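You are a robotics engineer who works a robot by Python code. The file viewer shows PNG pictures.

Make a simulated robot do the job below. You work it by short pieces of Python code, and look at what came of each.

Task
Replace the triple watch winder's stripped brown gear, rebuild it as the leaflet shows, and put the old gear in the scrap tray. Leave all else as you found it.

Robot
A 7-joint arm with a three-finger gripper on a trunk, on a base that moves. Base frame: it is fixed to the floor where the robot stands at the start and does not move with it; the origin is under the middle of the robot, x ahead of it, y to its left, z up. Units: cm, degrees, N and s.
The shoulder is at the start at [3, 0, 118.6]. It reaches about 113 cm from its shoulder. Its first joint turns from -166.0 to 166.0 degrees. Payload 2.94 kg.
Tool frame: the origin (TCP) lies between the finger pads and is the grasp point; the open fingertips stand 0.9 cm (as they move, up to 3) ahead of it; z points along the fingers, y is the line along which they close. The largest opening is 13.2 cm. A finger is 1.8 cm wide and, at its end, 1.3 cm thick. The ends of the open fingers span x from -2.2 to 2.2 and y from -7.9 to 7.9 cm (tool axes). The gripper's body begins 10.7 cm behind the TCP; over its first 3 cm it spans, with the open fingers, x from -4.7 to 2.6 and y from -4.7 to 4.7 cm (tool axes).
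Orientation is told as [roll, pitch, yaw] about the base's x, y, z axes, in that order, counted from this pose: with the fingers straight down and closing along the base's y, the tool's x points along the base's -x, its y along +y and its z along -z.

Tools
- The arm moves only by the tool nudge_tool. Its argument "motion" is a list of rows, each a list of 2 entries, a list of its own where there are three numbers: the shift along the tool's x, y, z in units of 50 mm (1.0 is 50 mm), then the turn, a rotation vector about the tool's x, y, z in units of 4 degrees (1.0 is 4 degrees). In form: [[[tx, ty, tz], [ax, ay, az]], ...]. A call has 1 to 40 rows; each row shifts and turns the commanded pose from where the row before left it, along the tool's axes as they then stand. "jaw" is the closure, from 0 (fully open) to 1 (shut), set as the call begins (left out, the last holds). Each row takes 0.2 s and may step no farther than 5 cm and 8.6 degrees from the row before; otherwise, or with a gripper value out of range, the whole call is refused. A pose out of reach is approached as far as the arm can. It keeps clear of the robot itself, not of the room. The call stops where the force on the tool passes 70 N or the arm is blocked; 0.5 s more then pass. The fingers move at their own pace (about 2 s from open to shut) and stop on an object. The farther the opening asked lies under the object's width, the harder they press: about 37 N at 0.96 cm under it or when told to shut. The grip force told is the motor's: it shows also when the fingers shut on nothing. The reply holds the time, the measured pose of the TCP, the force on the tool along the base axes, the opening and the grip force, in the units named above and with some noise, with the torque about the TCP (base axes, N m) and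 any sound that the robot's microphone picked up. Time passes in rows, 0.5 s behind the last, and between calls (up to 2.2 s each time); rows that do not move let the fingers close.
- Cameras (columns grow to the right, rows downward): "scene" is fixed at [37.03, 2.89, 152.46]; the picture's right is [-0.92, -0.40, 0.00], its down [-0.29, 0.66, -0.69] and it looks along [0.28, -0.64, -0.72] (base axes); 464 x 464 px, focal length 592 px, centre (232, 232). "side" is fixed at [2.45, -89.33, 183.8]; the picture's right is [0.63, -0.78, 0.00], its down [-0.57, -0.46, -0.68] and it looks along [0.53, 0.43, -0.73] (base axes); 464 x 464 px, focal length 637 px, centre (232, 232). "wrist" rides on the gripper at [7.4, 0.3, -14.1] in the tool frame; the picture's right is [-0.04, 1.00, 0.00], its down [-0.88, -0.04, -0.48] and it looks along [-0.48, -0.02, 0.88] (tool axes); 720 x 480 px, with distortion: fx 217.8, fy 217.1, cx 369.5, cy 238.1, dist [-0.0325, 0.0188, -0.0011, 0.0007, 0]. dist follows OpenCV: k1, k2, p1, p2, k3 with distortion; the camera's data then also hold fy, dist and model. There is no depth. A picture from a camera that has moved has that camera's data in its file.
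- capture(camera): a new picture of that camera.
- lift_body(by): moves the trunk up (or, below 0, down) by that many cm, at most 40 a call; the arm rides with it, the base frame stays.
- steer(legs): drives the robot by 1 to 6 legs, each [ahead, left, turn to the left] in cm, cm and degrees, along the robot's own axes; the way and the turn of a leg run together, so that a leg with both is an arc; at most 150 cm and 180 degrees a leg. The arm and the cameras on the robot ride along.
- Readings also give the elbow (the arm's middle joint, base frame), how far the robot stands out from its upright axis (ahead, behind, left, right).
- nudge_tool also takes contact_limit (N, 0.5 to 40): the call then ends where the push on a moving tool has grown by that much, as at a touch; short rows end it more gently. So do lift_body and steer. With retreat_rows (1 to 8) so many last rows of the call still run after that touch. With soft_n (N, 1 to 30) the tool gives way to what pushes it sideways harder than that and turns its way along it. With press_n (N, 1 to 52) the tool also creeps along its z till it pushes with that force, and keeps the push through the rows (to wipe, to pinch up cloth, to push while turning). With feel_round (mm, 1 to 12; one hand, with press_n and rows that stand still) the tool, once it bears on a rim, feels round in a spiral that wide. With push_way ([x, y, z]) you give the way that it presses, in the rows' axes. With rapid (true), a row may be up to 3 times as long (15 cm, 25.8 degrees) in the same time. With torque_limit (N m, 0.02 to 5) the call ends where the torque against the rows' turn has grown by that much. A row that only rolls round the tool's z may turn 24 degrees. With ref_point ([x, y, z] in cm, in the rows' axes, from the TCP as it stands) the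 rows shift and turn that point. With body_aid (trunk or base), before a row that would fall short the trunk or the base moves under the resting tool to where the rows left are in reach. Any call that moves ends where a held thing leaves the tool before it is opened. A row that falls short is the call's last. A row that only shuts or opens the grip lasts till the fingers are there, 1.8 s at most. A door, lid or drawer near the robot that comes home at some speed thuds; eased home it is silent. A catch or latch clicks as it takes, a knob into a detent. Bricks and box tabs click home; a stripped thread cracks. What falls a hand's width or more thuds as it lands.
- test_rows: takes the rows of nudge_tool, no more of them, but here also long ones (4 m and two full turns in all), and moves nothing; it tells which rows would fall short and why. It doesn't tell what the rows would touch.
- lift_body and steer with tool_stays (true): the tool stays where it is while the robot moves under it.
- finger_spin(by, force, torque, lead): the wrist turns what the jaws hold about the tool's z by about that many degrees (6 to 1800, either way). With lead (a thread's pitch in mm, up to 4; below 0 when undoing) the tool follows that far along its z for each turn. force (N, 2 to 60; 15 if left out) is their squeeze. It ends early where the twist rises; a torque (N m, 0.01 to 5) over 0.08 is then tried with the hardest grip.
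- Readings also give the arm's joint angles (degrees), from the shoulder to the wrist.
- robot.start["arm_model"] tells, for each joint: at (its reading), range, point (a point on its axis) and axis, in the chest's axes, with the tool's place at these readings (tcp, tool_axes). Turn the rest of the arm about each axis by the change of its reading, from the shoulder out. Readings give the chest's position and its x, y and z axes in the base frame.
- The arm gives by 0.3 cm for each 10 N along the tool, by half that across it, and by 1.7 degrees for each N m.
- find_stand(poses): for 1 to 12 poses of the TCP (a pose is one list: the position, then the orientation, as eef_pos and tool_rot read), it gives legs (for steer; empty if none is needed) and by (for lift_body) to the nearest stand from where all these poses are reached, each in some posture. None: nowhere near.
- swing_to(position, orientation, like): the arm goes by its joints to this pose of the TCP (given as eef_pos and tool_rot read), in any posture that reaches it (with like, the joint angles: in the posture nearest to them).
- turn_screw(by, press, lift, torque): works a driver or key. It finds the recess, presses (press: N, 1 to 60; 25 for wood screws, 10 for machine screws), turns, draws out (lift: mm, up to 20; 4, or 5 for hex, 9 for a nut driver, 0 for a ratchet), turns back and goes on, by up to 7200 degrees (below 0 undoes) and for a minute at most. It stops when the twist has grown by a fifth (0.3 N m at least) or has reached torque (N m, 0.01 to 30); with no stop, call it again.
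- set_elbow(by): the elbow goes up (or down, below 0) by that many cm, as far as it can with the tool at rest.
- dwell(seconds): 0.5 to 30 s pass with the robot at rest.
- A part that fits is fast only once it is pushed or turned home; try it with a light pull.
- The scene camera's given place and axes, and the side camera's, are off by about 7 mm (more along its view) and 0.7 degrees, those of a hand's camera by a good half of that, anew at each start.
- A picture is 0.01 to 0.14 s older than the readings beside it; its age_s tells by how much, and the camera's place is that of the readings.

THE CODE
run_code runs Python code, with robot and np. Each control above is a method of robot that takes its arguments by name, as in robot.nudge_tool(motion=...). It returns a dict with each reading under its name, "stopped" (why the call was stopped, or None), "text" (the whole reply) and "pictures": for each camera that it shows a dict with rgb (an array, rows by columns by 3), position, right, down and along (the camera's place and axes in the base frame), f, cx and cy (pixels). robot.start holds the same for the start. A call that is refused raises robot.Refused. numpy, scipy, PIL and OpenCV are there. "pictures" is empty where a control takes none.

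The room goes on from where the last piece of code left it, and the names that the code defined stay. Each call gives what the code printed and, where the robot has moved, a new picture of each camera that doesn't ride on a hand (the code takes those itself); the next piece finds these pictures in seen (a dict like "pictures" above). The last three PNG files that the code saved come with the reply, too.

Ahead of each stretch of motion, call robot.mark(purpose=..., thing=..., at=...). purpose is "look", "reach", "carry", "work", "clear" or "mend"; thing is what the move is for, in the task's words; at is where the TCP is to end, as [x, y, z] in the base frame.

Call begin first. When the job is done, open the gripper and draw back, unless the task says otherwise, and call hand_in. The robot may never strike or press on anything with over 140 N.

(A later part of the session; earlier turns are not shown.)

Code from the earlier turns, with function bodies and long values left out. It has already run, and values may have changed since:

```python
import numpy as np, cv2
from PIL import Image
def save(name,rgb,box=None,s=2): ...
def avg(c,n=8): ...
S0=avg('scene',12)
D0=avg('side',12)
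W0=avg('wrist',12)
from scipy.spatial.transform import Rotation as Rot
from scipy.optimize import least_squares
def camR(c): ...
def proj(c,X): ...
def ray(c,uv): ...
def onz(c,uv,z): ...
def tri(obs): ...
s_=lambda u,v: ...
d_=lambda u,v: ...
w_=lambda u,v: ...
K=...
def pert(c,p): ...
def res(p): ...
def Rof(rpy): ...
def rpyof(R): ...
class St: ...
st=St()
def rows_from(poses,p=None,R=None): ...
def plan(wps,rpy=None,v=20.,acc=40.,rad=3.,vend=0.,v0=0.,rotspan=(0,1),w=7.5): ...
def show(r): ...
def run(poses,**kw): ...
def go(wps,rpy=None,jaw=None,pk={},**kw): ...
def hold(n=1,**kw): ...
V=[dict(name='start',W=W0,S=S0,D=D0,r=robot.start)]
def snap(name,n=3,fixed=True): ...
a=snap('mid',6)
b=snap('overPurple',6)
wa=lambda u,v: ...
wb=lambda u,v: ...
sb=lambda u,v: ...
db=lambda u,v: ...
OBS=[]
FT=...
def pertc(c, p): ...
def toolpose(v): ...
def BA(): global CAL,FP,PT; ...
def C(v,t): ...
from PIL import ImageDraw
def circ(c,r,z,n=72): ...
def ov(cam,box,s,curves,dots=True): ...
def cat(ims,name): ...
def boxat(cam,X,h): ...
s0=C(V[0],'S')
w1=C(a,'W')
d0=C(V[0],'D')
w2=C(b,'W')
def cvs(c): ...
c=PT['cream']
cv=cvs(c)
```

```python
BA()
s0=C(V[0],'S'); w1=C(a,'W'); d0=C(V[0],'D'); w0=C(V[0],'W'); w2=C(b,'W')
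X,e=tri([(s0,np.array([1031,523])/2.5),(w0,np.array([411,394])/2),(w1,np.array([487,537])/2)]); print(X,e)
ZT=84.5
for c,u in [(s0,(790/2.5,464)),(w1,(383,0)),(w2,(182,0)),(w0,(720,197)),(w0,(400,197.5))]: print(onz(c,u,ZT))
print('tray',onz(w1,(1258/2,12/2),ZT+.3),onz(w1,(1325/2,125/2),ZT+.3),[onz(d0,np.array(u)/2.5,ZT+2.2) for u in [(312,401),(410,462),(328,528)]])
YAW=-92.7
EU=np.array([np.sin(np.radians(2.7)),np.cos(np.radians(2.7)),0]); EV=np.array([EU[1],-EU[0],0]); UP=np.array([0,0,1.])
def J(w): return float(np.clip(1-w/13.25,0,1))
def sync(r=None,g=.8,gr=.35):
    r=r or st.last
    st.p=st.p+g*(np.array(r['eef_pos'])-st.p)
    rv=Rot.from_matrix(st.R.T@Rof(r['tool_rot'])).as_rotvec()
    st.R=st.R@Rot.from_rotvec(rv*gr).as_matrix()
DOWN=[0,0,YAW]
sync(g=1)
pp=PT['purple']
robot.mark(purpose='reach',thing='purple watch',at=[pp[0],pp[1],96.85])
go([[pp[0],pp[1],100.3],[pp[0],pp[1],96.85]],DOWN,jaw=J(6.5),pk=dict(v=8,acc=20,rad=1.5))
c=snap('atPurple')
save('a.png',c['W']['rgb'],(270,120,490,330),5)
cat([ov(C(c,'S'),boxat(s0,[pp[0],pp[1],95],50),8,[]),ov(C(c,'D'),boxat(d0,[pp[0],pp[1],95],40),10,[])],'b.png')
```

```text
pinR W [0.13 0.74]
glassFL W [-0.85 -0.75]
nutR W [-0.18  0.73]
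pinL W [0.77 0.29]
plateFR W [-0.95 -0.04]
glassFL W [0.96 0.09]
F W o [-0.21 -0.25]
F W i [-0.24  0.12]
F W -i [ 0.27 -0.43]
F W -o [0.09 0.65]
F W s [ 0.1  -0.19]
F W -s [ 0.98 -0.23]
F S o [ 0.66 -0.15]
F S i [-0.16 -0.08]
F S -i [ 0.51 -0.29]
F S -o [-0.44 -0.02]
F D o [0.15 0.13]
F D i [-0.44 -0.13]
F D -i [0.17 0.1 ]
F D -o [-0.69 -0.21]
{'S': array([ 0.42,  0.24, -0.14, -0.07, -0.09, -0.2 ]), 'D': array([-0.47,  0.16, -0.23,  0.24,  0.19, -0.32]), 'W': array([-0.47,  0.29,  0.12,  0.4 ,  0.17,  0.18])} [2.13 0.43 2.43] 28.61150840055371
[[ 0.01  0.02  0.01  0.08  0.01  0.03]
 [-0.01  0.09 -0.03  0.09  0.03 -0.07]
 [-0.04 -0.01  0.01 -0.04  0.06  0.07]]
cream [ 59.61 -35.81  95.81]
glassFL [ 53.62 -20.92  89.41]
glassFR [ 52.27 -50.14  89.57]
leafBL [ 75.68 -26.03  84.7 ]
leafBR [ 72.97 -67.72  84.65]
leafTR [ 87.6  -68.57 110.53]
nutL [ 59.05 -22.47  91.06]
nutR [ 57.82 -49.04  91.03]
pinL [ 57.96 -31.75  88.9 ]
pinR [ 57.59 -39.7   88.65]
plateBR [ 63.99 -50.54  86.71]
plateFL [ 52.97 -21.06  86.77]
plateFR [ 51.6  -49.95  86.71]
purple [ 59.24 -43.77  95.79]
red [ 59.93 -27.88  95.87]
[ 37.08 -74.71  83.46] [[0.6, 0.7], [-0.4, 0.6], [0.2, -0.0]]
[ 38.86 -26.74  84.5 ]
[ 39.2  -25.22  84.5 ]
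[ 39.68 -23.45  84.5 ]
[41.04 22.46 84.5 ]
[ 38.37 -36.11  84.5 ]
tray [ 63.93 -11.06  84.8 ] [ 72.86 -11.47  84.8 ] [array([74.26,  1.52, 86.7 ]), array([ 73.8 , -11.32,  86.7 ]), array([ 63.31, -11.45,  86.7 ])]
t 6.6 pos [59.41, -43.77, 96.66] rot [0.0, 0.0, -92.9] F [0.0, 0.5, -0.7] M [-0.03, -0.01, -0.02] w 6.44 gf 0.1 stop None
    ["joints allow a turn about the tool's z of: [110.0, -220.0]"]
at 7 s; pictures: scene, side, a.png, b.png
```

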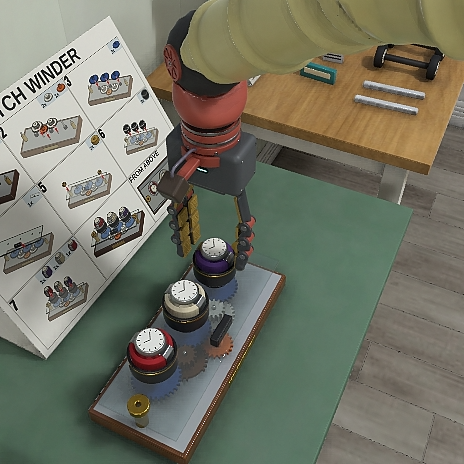

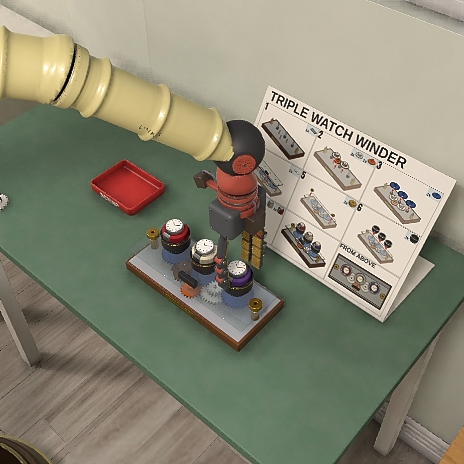

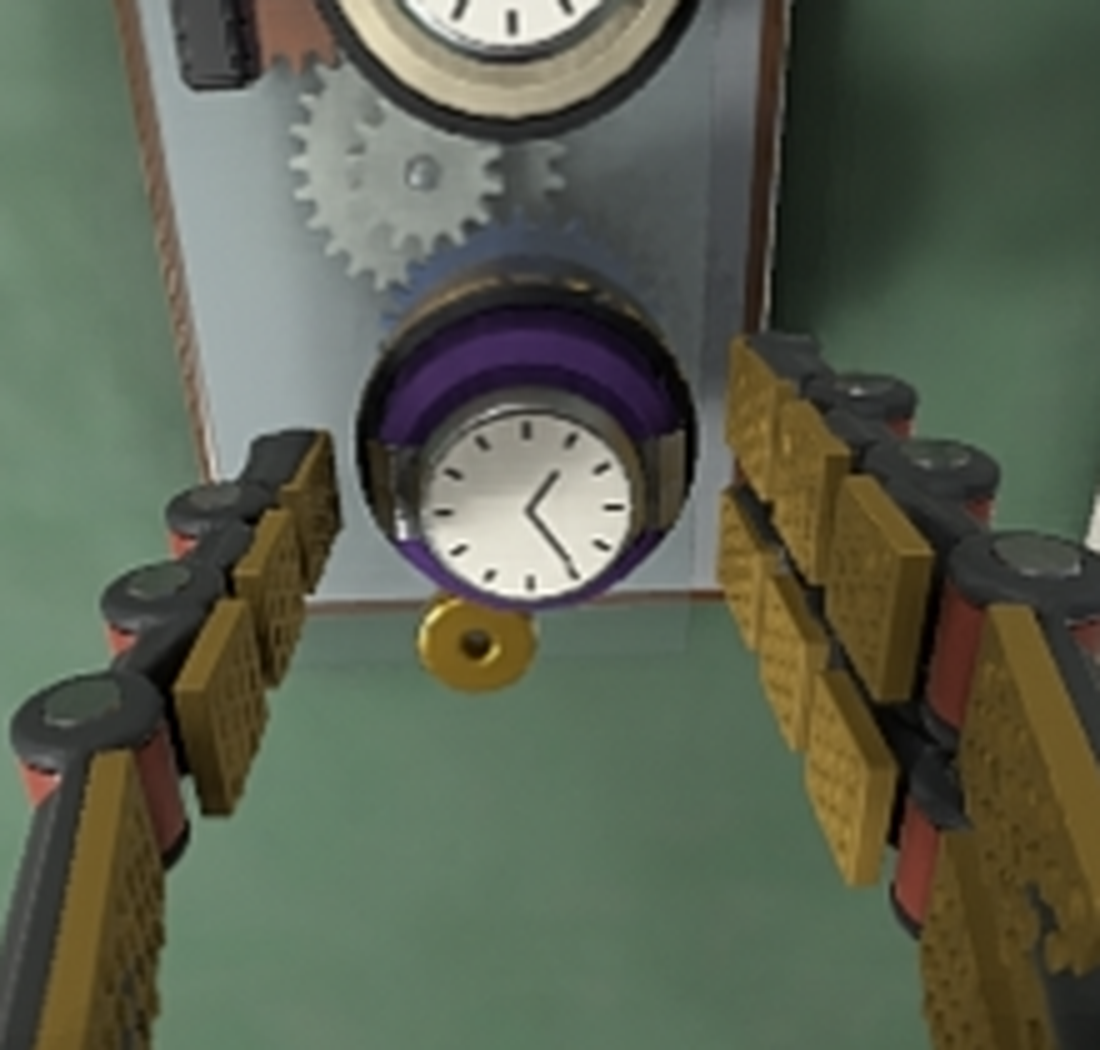

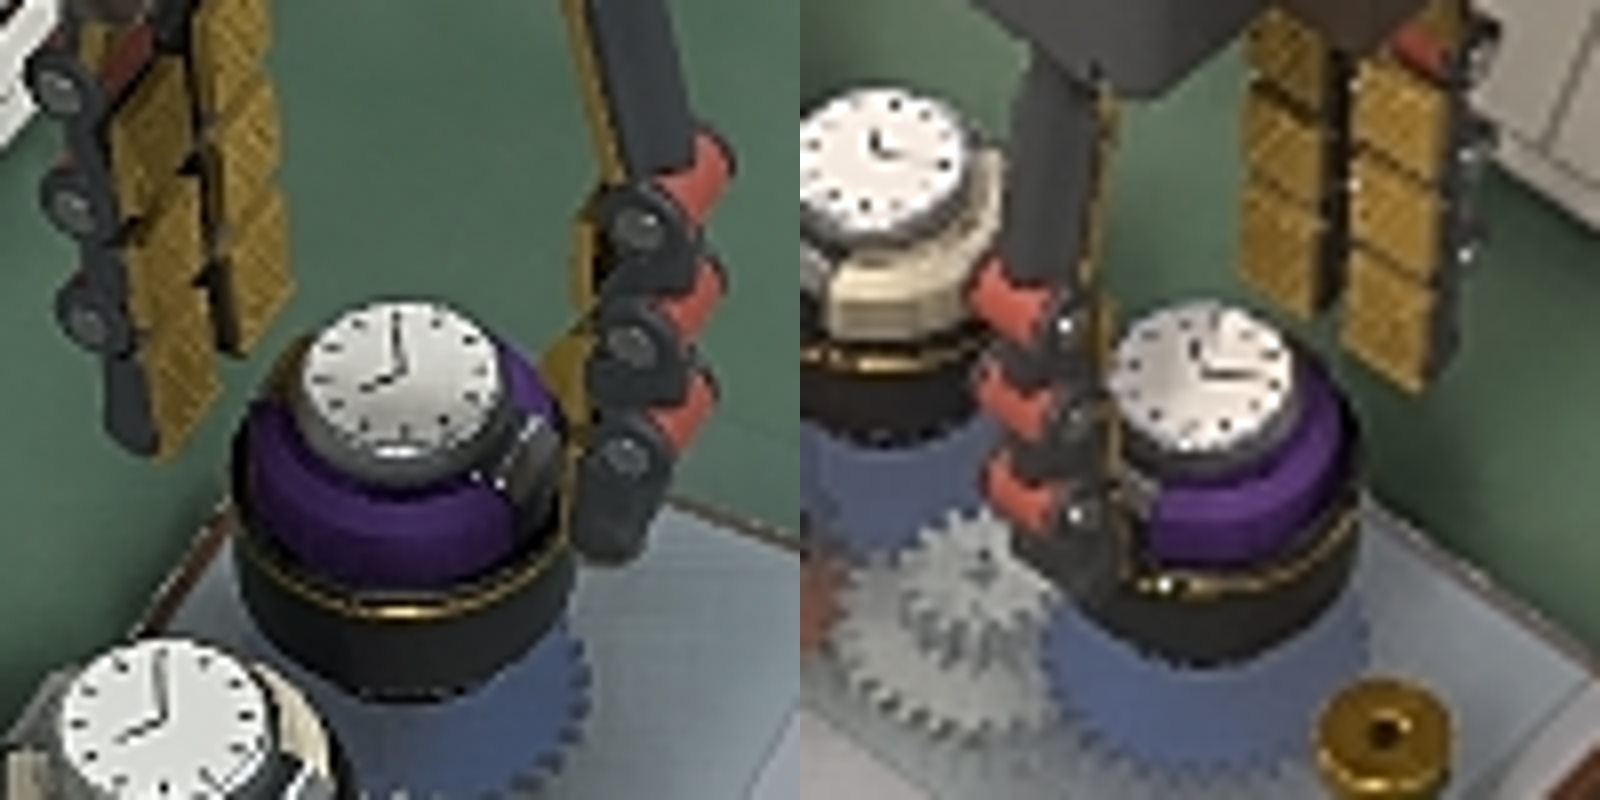

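```python
wc_=lambda u,v:np.array([270+u/5,120+v/5])
cw=C(c,'W')
for k,u in dict(purple=(530,510),nutR=(477,645),pinR=(423,173)).items():
    print(k,onz(cw,wc_(*u),PT[k][2]),PT[k], proj(cw,PT[k])[0]-wc_(*u))
tp,tR=toolpose(c); w=c['r']['grip_width']
def fing(tp,tR,w,d):
    t=np.linspace(0,1,8)[:,None]
    seg=lambda x0,x1,y:tp+(np.array([x0,y,d])*(1-t)+np.array([x1,y,d])*t)@tR.T
    return np.vstack([seg(.43,2.13,w/2),seg(-.43,-2.13,w/2),seg(-.85,.85,-w/2)])
cv=[fing(tp,tR,w,2.7),circ(PT['purple'],2.85,93.6)]
save('a.png',c['W']['rgb'],(270,120,490,330),5)
ov(cw,(320,165,440,255),10,cv).save('a.png')
cat([ov(C(c,'S'),boxat(s0,[pp[0],pp[1],95],50),8,cv),ov(C(c,'D'),boxat(d0,[pp[0],pp[1],95],40),10,cv)],'b.png')
print(st.last['text'])
```

```text
purple [ 59.28 -43.59  95.79] [ 59.24 -43.77  95.79] [-0.3   2.22]
nutR [ 57.85 -48.85  91.03] [ 57.82 -49.04  91.03] [-0.04  1.5 ]
pinR [ 57.67 -39.55  88.65] [ 57.59 -39.7   88.65] [-0.66  1.72]
clock: 6.6
eef_pos: [59.41, -43.77, 96.66]
tool_rot: [0.0, 0.0, -92.9]
contact_force: [0.0, 0.5, -0.7]
moment: [-0.03, -0.01, -0.02]
grip_width: 6.44
grip_force: 0.1
joint angles: [37.9, 38.0, 19.3, 68.6, -0.1, 53.8, 54.9]
elbow: [30.37, -21.45, 145.14]
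joints allow a turn about the tool's z of: [110.0, -220.0]
trunk travel left (down, up): [-25.0, 29.0]
robot x, y, heading: [-0.05, -0.29, -0.3]
stands out: [65.9, 27.0, 27.0, 50.2]
chest position: [0.59, -0.27, 118.48]
chest axes: [[1.0, 0.0, -0.0051], [0.0, 1.0, 0.0026], [0.0051, -0.0026, 1.0]]
at 7 s; pictures: a.png, b.png
```

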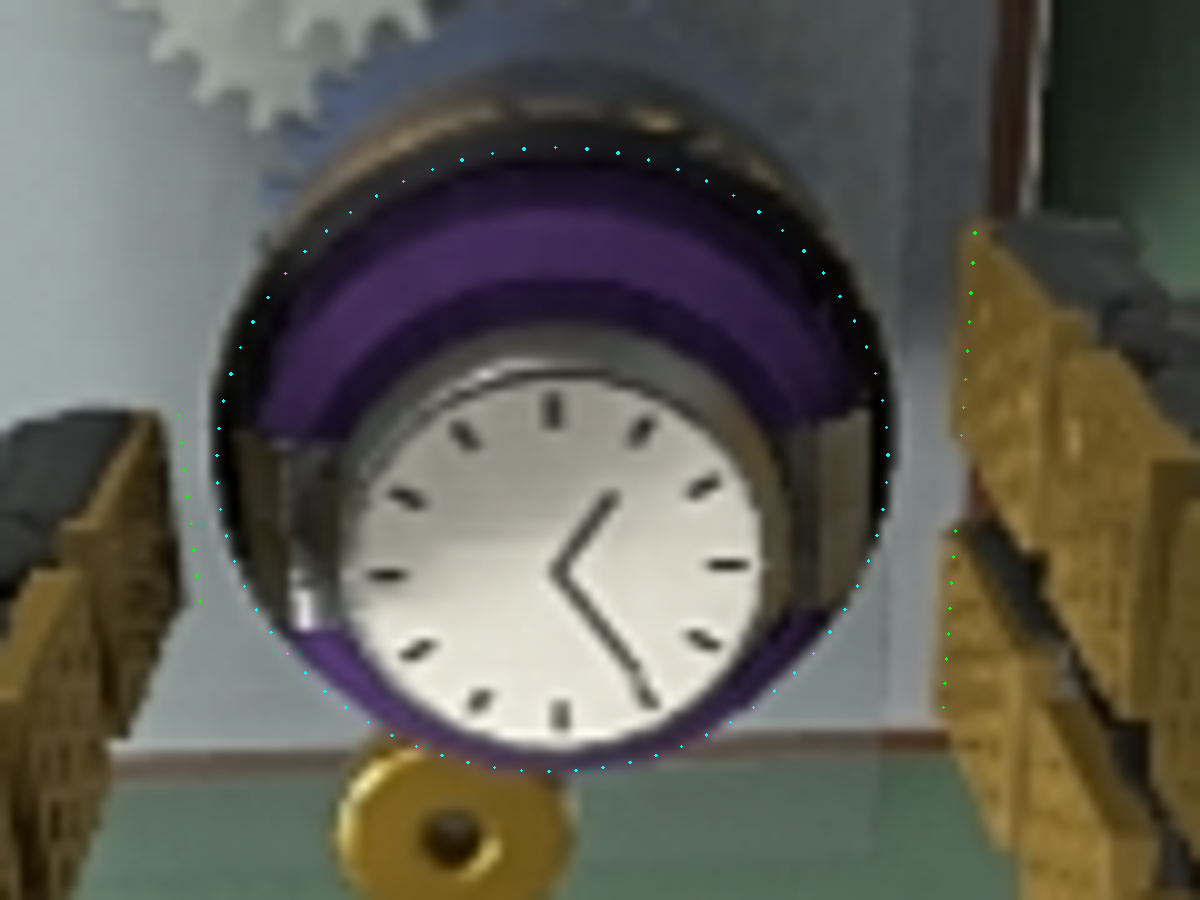

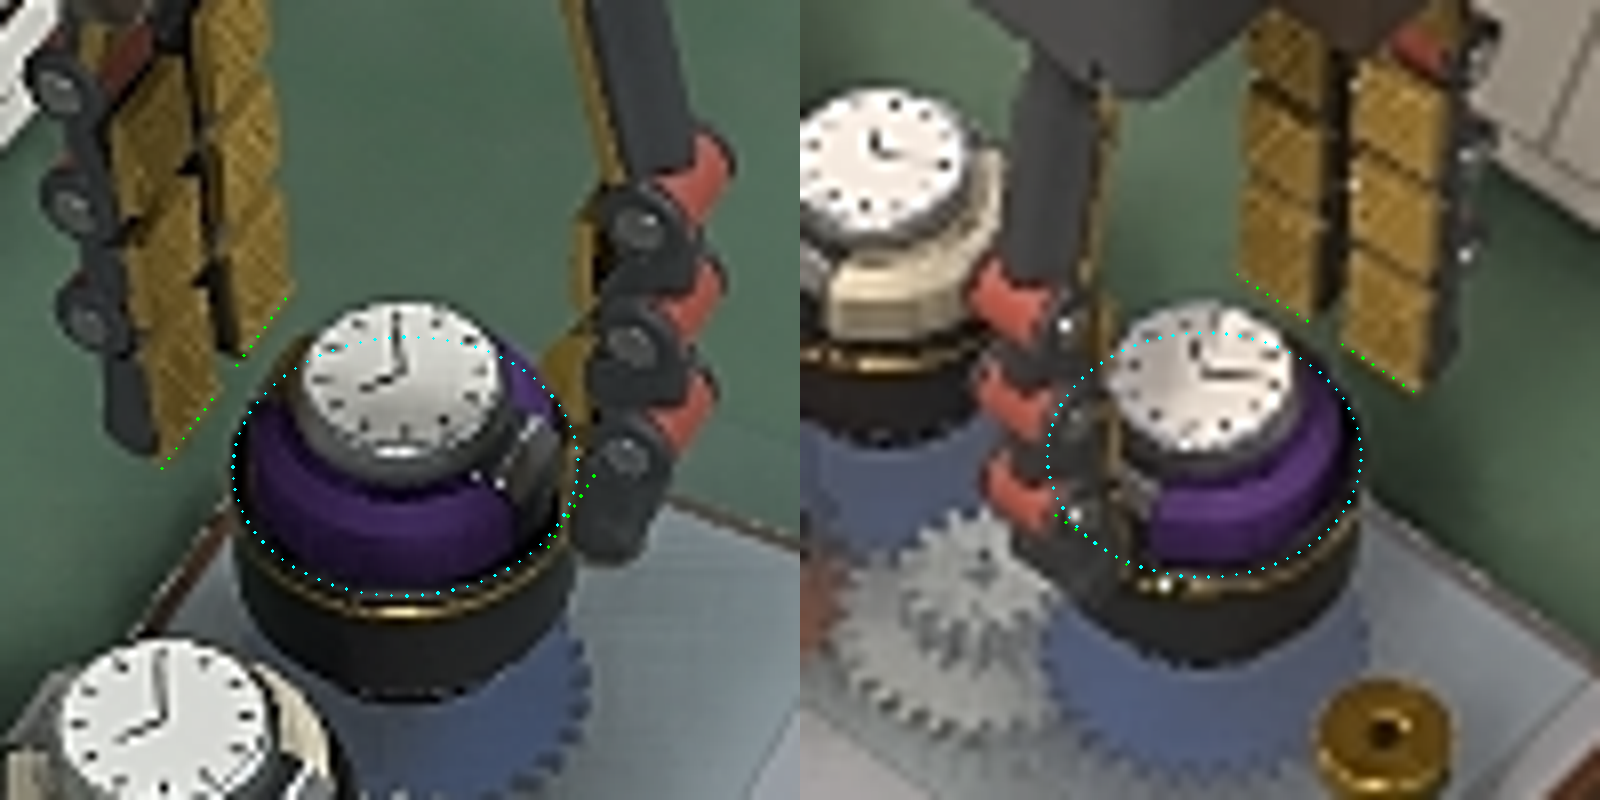

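```python
LOG={}
robot.mark(purpose='reach',thing='purple watch',at=list(st.p))
r=hold(1,jaw=J(4.1))
LOG['purple']=dict(cmd=st.p.copy(),grip=r)
g=snap('gripPurple')
robot.mark(purpose='carry',thing='purple watch',at=[57.5,-57.5,89.5])
r=go([st.p+UP*2.6],pk=dict(v=4,acc=15),contact_limit=12)
h=snap('liftPurple')
cat([ov(C(g,'W'),(310,150,450,280),6,[]),ov(C(h,'W'),(310,150,450,280),6,[])],'a.png')
cat([ov(C(h,'S'),boxat(s0,[pp[0],pp[1],95],50),8,[]),ov(C(h,'D'),boxat(d0,[pp[0],pp[1],95],40),10,[])],'b.png')
```

```text
t 7.5 pos [59.41, -43.8, 96.78] rot [-0.1, 0.0, -92.9] F [-0.7, 0.4, 0.1] M [0.0, 0.01, -0.01] w 4.93 gf 29.3 stop None
    ['mean force: [-0.02, 0.02, 0.04]', "joints allow a turn about the tool's z of: [110.0, -220.0]"]
t 9.1 pos [59.32, -43.81, 99.41] rot [-0.1, 0.0, -92.9] F [-0.4, -0.5, -1.1] M [0.01, 0.03, -0.01] w 4.93 gf 28.2 stop None
    ["joints allow a turn about the tool's z of: [110.0, -220.0]"]
at 9 s; pictures: scene, side, a.png, b.png
```

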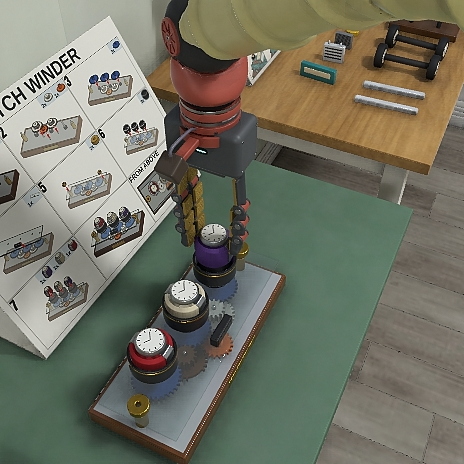

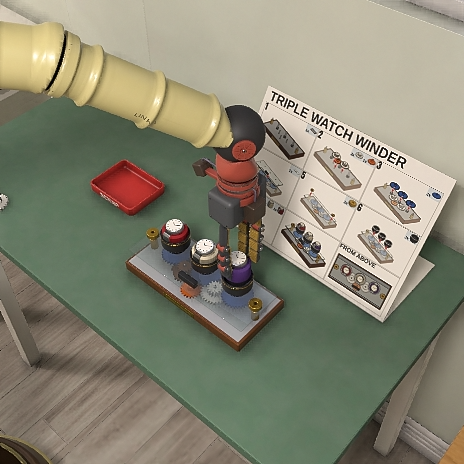

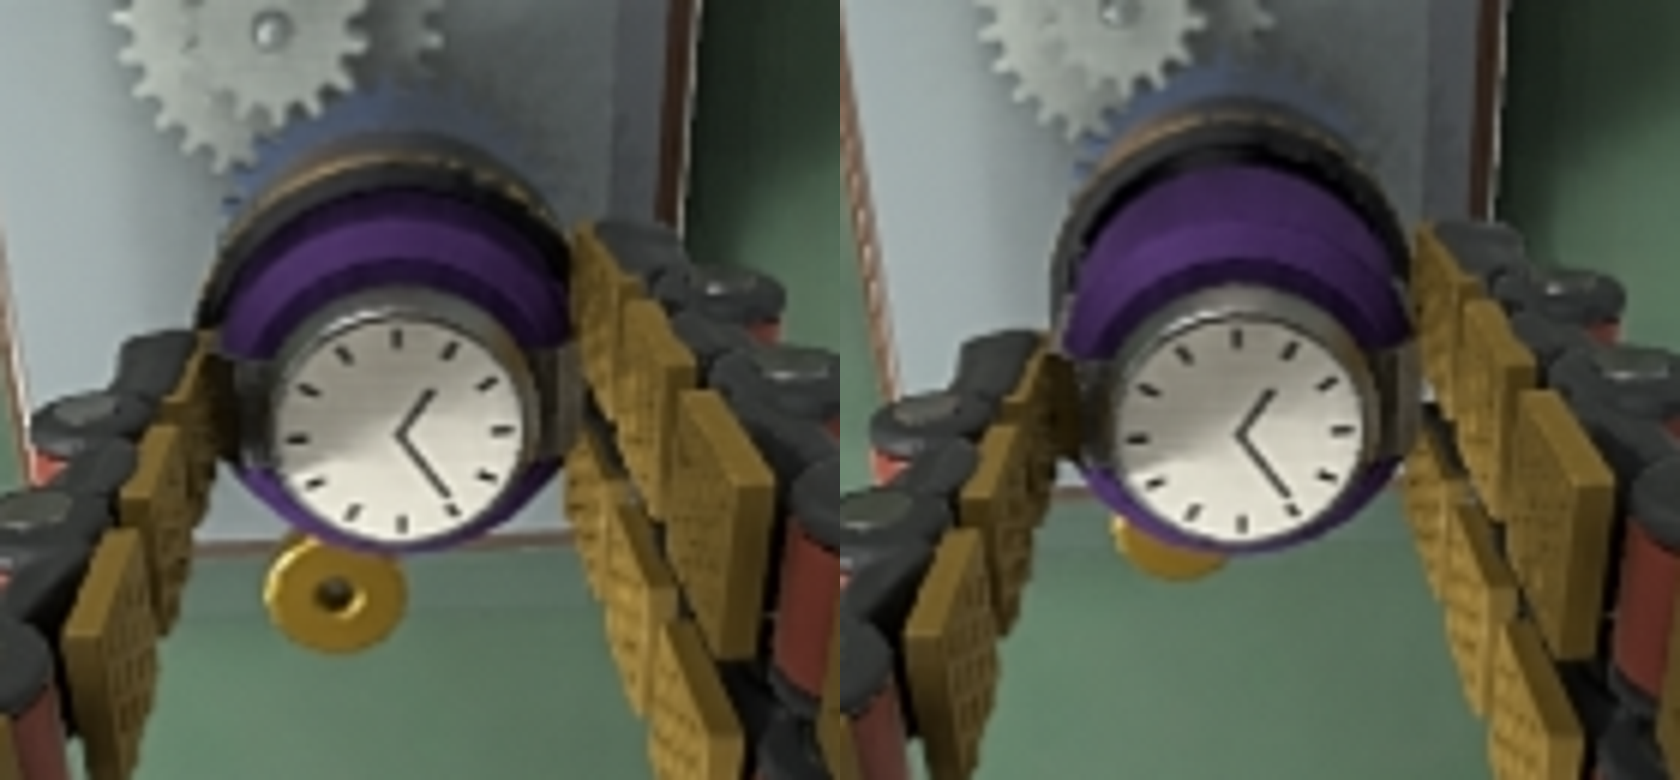

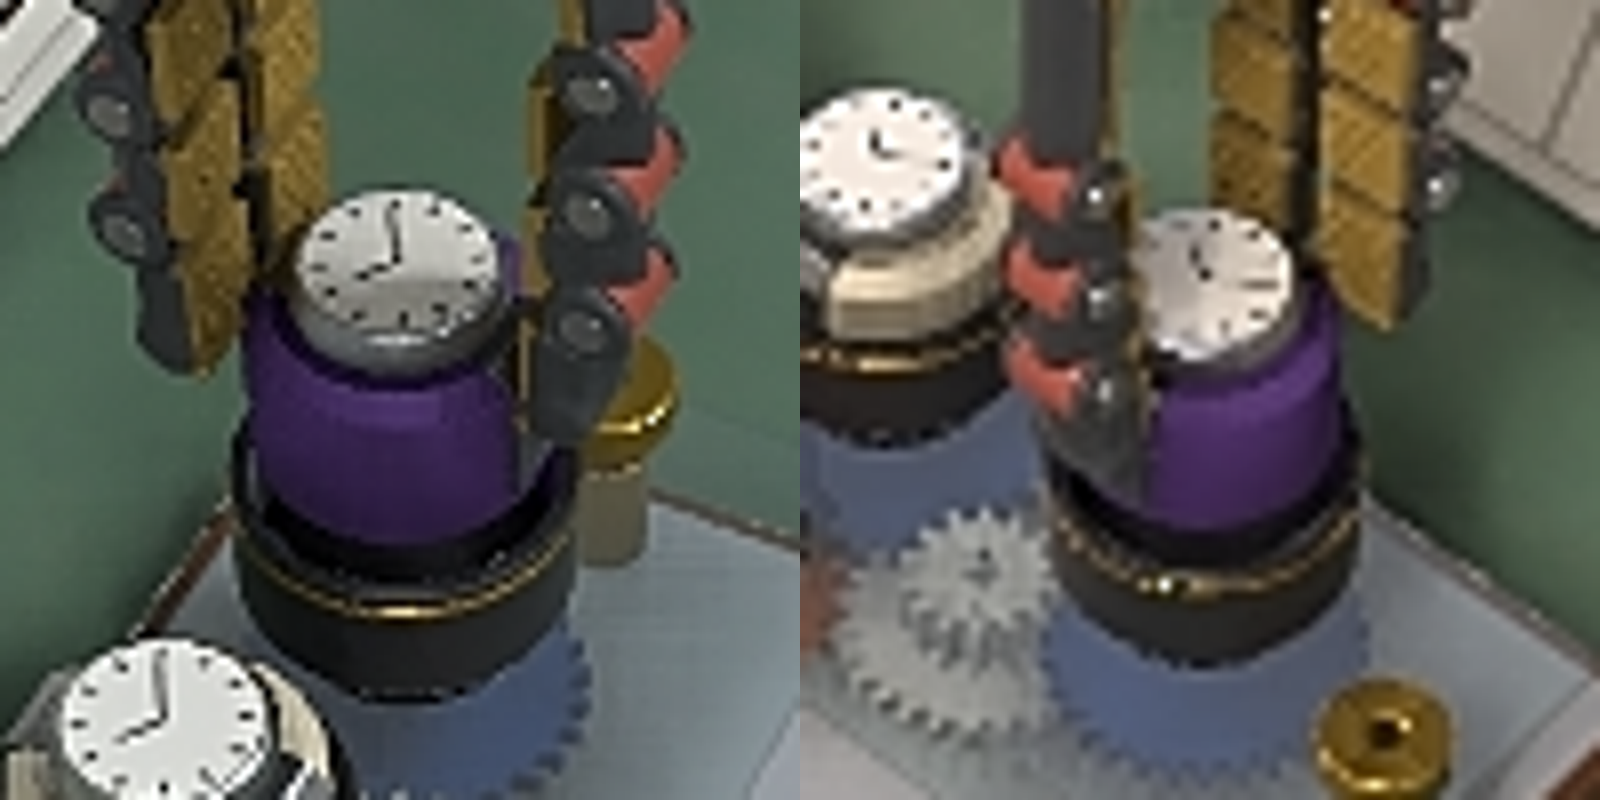

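```python
sync()
PARK={'purple':np.array([57.5,-57.5])}
x,y=PARK['purple']
go([[st.p[0],st.p[1]-.3,100.6],[x,y,100.0],[x,y,90.8]],DOWN,pk=dict(v=18,acc=35,rad=[1.2,5],vend=2))
r=go([[x,y,88.0]],pk=dict(v=1.6,acc=30,v0=1.6,vend=1.6),contact_limit=3)
h=snap('setPurple')
cat([ov(C(h,'S'),boxat(s0,[x,y,88],50),8,[]),ov(C(h,'D'),boxat(d0,[x,y,88],40),10,[])],'b.png')
save('a.png',h['W']['rgb'],(240,0,520,300),4)
```

```text
t 11.4 pos [57.44, -57.61, 90.64] rot [-0.1, 0.0, -92.9] F [0.3, -0.3, -1.1] M [0.01, 0.0, -0.02] w 4.93 gf 28.1 stop None
    ["joints allow a turn about the tool's z of: [120.0, -210.0]"]
t 13.2 pos [57.42, -57.54, 89.4] rot [-0.1, 0.0, -92.9] F [0.7, 0.5, 0.4] M [0.01, 0.02, 0.0] w 4.93 gf 28.3 stop stopped in row 6: the force on the tool changed by as much as was asked; the commanded pose now lies on the row's line, as far along as the tool got
    ["joints allow a turn about the tool's z of: [120.0, -210.0]", "stopped in row 6: the force on the tool changed by as much as was asked; the commanded pose now lies on the row's line, as far along as the tool got"]
at 13 s; pictures: scene, side, b.png, a.png
```

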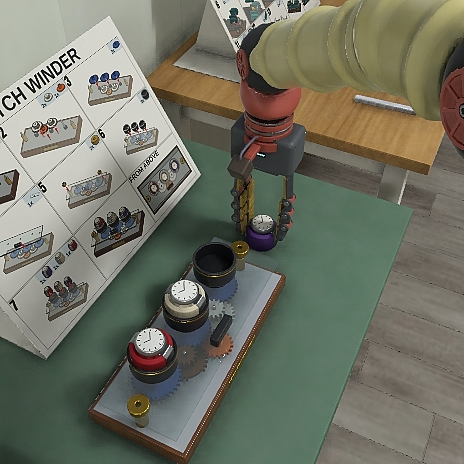

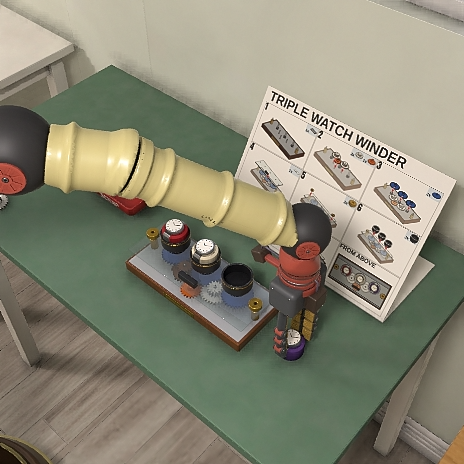

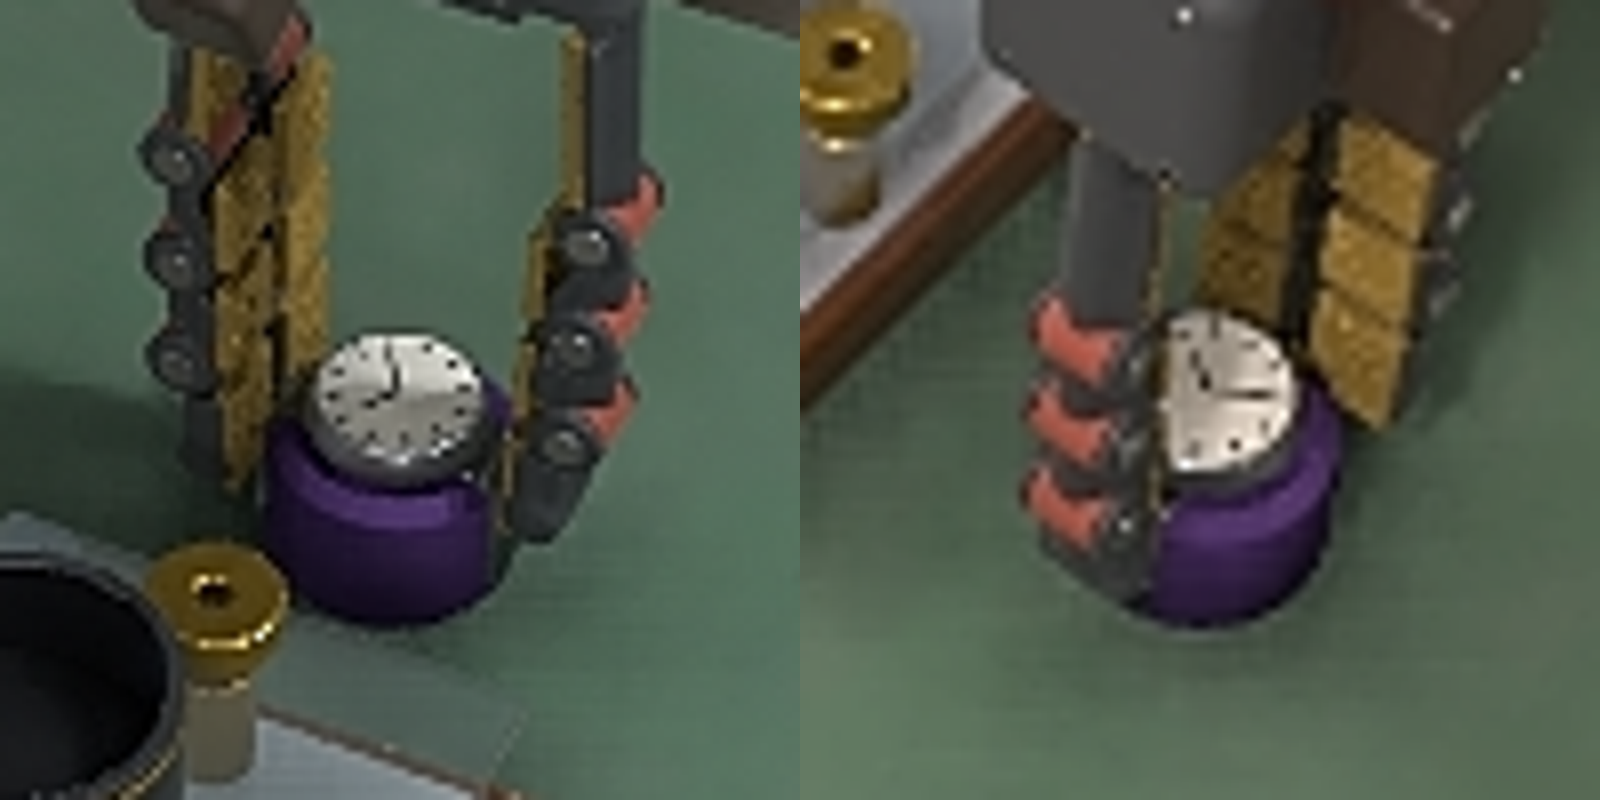

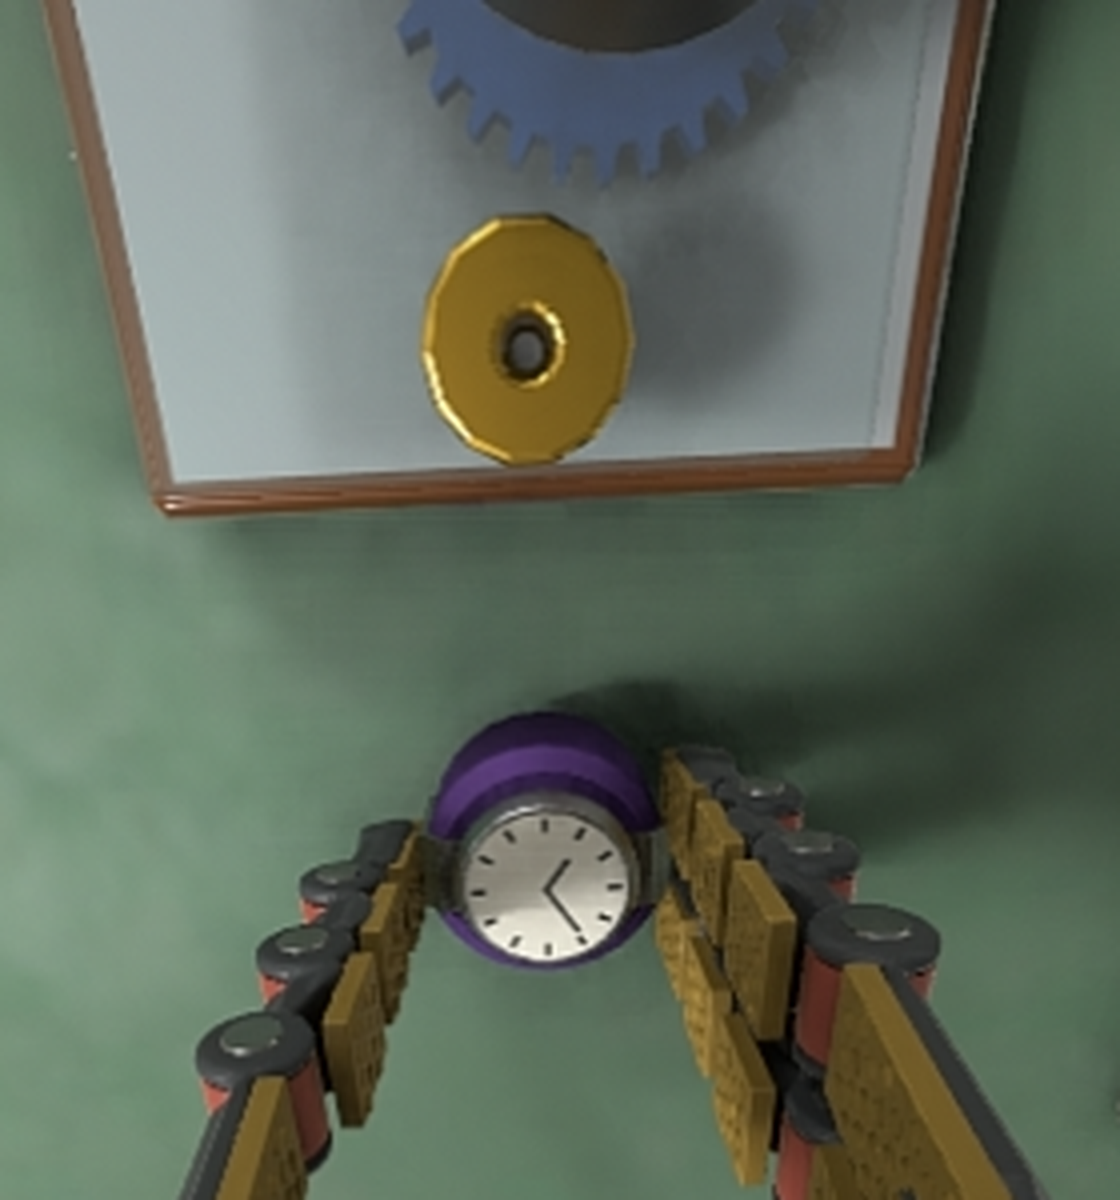

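```python
for k,u in dict(purple=(530,510),nutR=(477,645),pinR=(423,173)).items(): OBS.append((k,'W',c['W'],wc_(*u),.3))
wh=lambda u,v:np.array([240+u/4,v/4])
for k,u in dict(nutR=(529,345),plateFR=(172,483),plateBR=(893,447)).items(): OBS.append((k,'W',h['W'],wh(*u),.4))
BA()
LOG['purple']['park']=np.array(r['eef_pos']); LOG['purple']['set']=h
robot.mark(purpose='clear',thing='purple watch',at=[57.5,-57.5,94])
hold(1,jaw=J(6.6)); sync(g=.5)
pc=PT['cream']
robot.mark(purpose='reach',thing='cream watch',at=[pc[0],pc[1],96.75])
go([[st.p[0],st.p[1],101.2],[pc[0],pc[1],101.2],[pc[0],pc[1],96.75]],DOWN,pk=dict(v=18,acc=30,rad=[5,2.2]))
c2=snap('atCream')
ov(C(c2,'W'),(300,100,460,280),6,[circ(pc,2.85,93.6),pc[None]]).save('a.png')
```

```text
pinR W [0.15 0.7 ]
glassFL W [-0.75 -0.79]
nutR W [-0.22  0.7 ]
pinL W [0.86 0.22]
plateFR W [-0.87 -0.06]
glassFL W [0.96 0.11]
plateBR W [-1.11 -0.11]
F W o [-0.37 -0.27]
F W i [-0.38  0.06]
F W -i [ 0.15 -0.51]
F W -o [-0.01  0.55]
F W s [ 0.46 -0.2 ]
F W -s [ 1.32 -0.26]
F S o [ 0.79 -0.23]
F S i [-0.05 -0.17]
F S -i [ 0.6  -0.39]
F S -o [-0.36 -0.13]
F D o [0.09 0.11]
F D i [-0.49 -0.17]
F D -i [0.12 0.05]
F D -o [-0.74 -0.27]
{'S': array([ 0.51,  0.23, -0.32,  0.07, -0.04, -0.29]), 'D': array([-0.41,  0.18, -0.48,  0.3 ,  0.22, -0.45]), 'W': array([-0.5 ,  0.23,  0.22,  0.29,  0.13,  0.13])} [2.14 0.44 2.64] 33.93251611109638
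[[ 0.01  0.01  0.01  0.05 -0.03  0.02]
 [-0.02  0.06 -0.02  0.09  0.07 -0.07]
 [-0.04 -0.02  0.02 -0.06  0.06  0.05]
 [-0.01  0.07  0.    0.11  0.01  0.02]
 [ 0.01 -0.01 -0.03 -0.03 -0.02 -0.02]]
cream [ 59.62 -35.77  95.56]
glassFL [ 53.62 -20.79  89.14]
glassFR [ 52.24 -50.14  89.26]
leafBL [ 75.8  -25.93  84.36]
leafBR [ 73.03 -67.79  84.24]
leafTR [ 87.7  -68.71 110.29]
nutL [ 59.08 -22.36  90.79]
nutR [ 57.82 -49.05  90.72]
pinL [ 57.97 -31.66  88.62]
pinR [ 57.61 -39.65  88.32]
plateBR [ 63.89 -50.54  86.4 ]
plateFL [ 52.96 -20.93  86.49]
plateFR [ 51.58 -49.95  86.37]
purple [ 59.25 -43.75  95.52]
red [ 59.95 -27.8   95.62]
t 13.9 pos [57.37, -57.67, 89.27] rot [-0.1, 0.1, -92.9] F [0.2, 0.3, 0.6] M [0.0, -0.02, 0.0] w 6.61 gf 0.1 stop None
    ['mean force: [0.11, 0.14, 0.17]', "joints allow a turn about the tool's z of: [120.0, -210.0]"]
t 17.0 pos [59.53, -35.57, 96.83] rot [0.1, -0.1, -92.8] F [-0.4, -0.1, -1.2] M [0.0, -0.02, 0.01] w 6.61 gf 0.0 stop None
    ["joints allow a turn about the tool's z of: [110.0, -230.0]"]
at 17 s; pictures: scene, side, a.png
```

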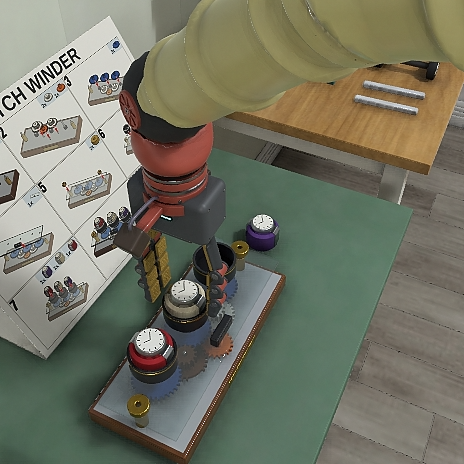

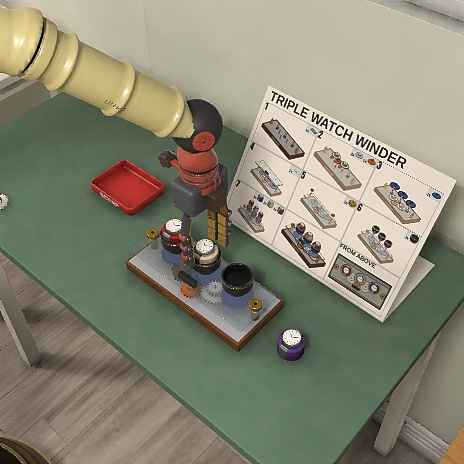

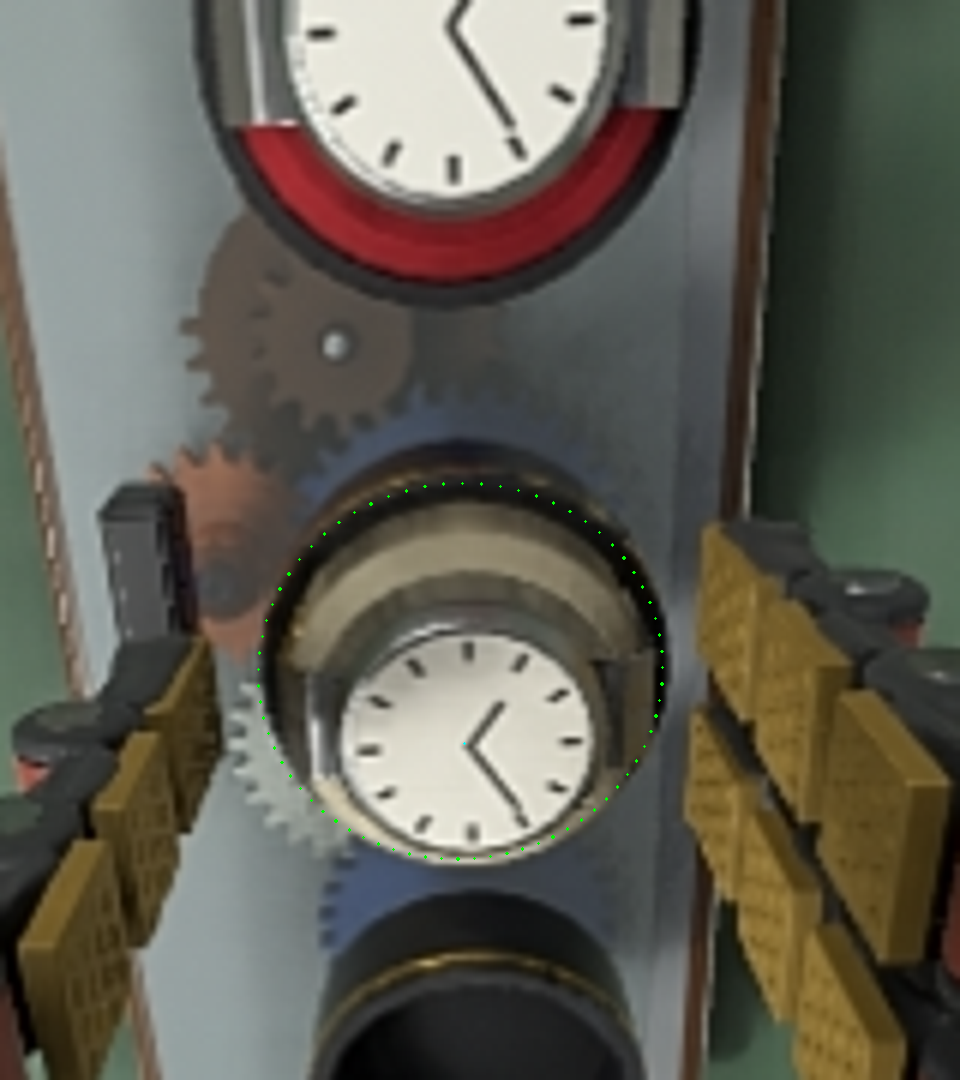

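```python
def grip(name,w,thing):
    robot.mark(purpose='reach',thing=thing,at=[float(x) for x in st.p])
    r=hold(1,jaw=J(w)); g=snap('grip '+name)
    LOG[name]=dict(cmd=st.p.copy(),grip=r,gv=g,seat=np.array(r['eef_pos'])); return r
def touch(z,lim=3,v=1.6,**kw):
    return go([[st.p[0],st.p[1],z]],pk=dict(v=v,acc=30,v0=v,vend=v),contact_limit=lim,**kw)
def release(name,w,thing,key='park'):
    LOG[name][key]=np.array(st.last['eef_pos']); LOG[name][key+'v']=snap(key+' '+name)
    robot.mark(purpose='clear',thing=thing,at=[float(x) for x in st.p+UP*4])
    r=hold(1,jaw=J(w)); sync(g=.5); return r
r=grip('cream',4.1,'cream watch'); assert 4.6<r['grip_width']<5.2
sync(g=.6)
x,y=PARK['cream']=np.array([44.6,-51.0])
robot.mark(purpose='carry',thing='cream watch',at=[x,y,89.4])
r=go([st.p+UP*2.4],pk=dict(v=4,acc=15,vend=2.5),contact_limit=12); assert not r['stopped']
go([[st.p[0],st.p[1],101.2],[x,y,100.4],[x,y,90.1]],DOWN,pk=dict(v=18,acc=35,rad=[1.2,5],vend=2))
r=touch(88.6); assert r['stopped']
release('cream',6.6,'cream watch')
pr=PT['red']
robot.mark(purpose='reach',thing='red watch',at=[pr[0],pr[1],96.75])
go([[st.p[0],st.p[1],101.0],[pr[0],pr[1]-.1,101.4],[pr[0],pr[1]-.1,96.75]],DOWN,pk=dict(v=20,acc=30,rad=[5,2.2]))
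c3=snap('atRed')
ov(C(c3,'W'),(280,0,480,280),4.5,[circ(pr,2.85,93.35),pr[None],PT['nutL'][None]]).save('a.png')
```

```text
t 18.4 pos [59.56, -35.59, 96.85] rot [0.0, 0.0, -92.8] F [0.0, -0.5, 0.2] M [-0.03, 0.01, 0.0] w 4.88 gf 28.1 stop None
    ['mean force: [-0.11, -0.59, -0.22]', "joints allow a turn about the tool's z of: [110.0, -230.0]"]
t 20.0 pos [59.62, -35.71, 98.91] rot [0.1, 0.0, -92.9] F [-0.4, -0.9, -1.4] M [0.01, 0.01, -0.03] w 4.88 gf 28.5 stop None
    ["joints allow a turn about the tool's z of: [110.0, -230.0]"]
t 22.7 pos [44.69, -51.28, 89.9] rot [0.1, -0.1, -92.9] F [0.3, 0.7, -1.0] M [0.04, 0.02, -0.01] w 4.88 gf 28.0 stop None
    ["joints allow a turn about the tool's z of: [130.0, -210.0]"]
t 24.1 pos [44.61, -51.06, 89.32] rot [0.1, -0.1, -92.9] F [-0.2, 0.2, 0.4] M [-0.02, -0.06, 0.02] w 4.88 gf 28.5 stop stopped in row 5: the force on the tool changed by as much as was asked; the commanded pose now lies on the row's line, as far along as the tool got
    ["joints allow a turn about the tool's z of: [130.0, -210.0]", "stopped in row 5: the force on the tool changed by as much as was asked; the commanded pose now lies on the row's line, as far along as the tool got"]
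t 25.1 pos [44.6, -51.03, 89.32] rot [0.0, 0.0, -92.9] F [-0.3, 0.6, -0.7] M [0.02, -0.01, 0.0] w 6.6 gf 0.1 stop None
    ['mean force: [0.17, -0.15, 0.18]', "joints allow a turn about the tool's z of: [130.0, -210.0]"]
t 28.3 pos [60.21, -27.93, 96.7] rot [0.0, 0.0, -92.9] F [-0.6, 1.1, -0.3] M [-0.03, 0.0, 0.01] w 6.6 gf 0.0 stop None
    ["joints allow a turn about the tool's z of: [100.0, -230.0]"]
at 28 s; pictures: scene, side, a.png
```

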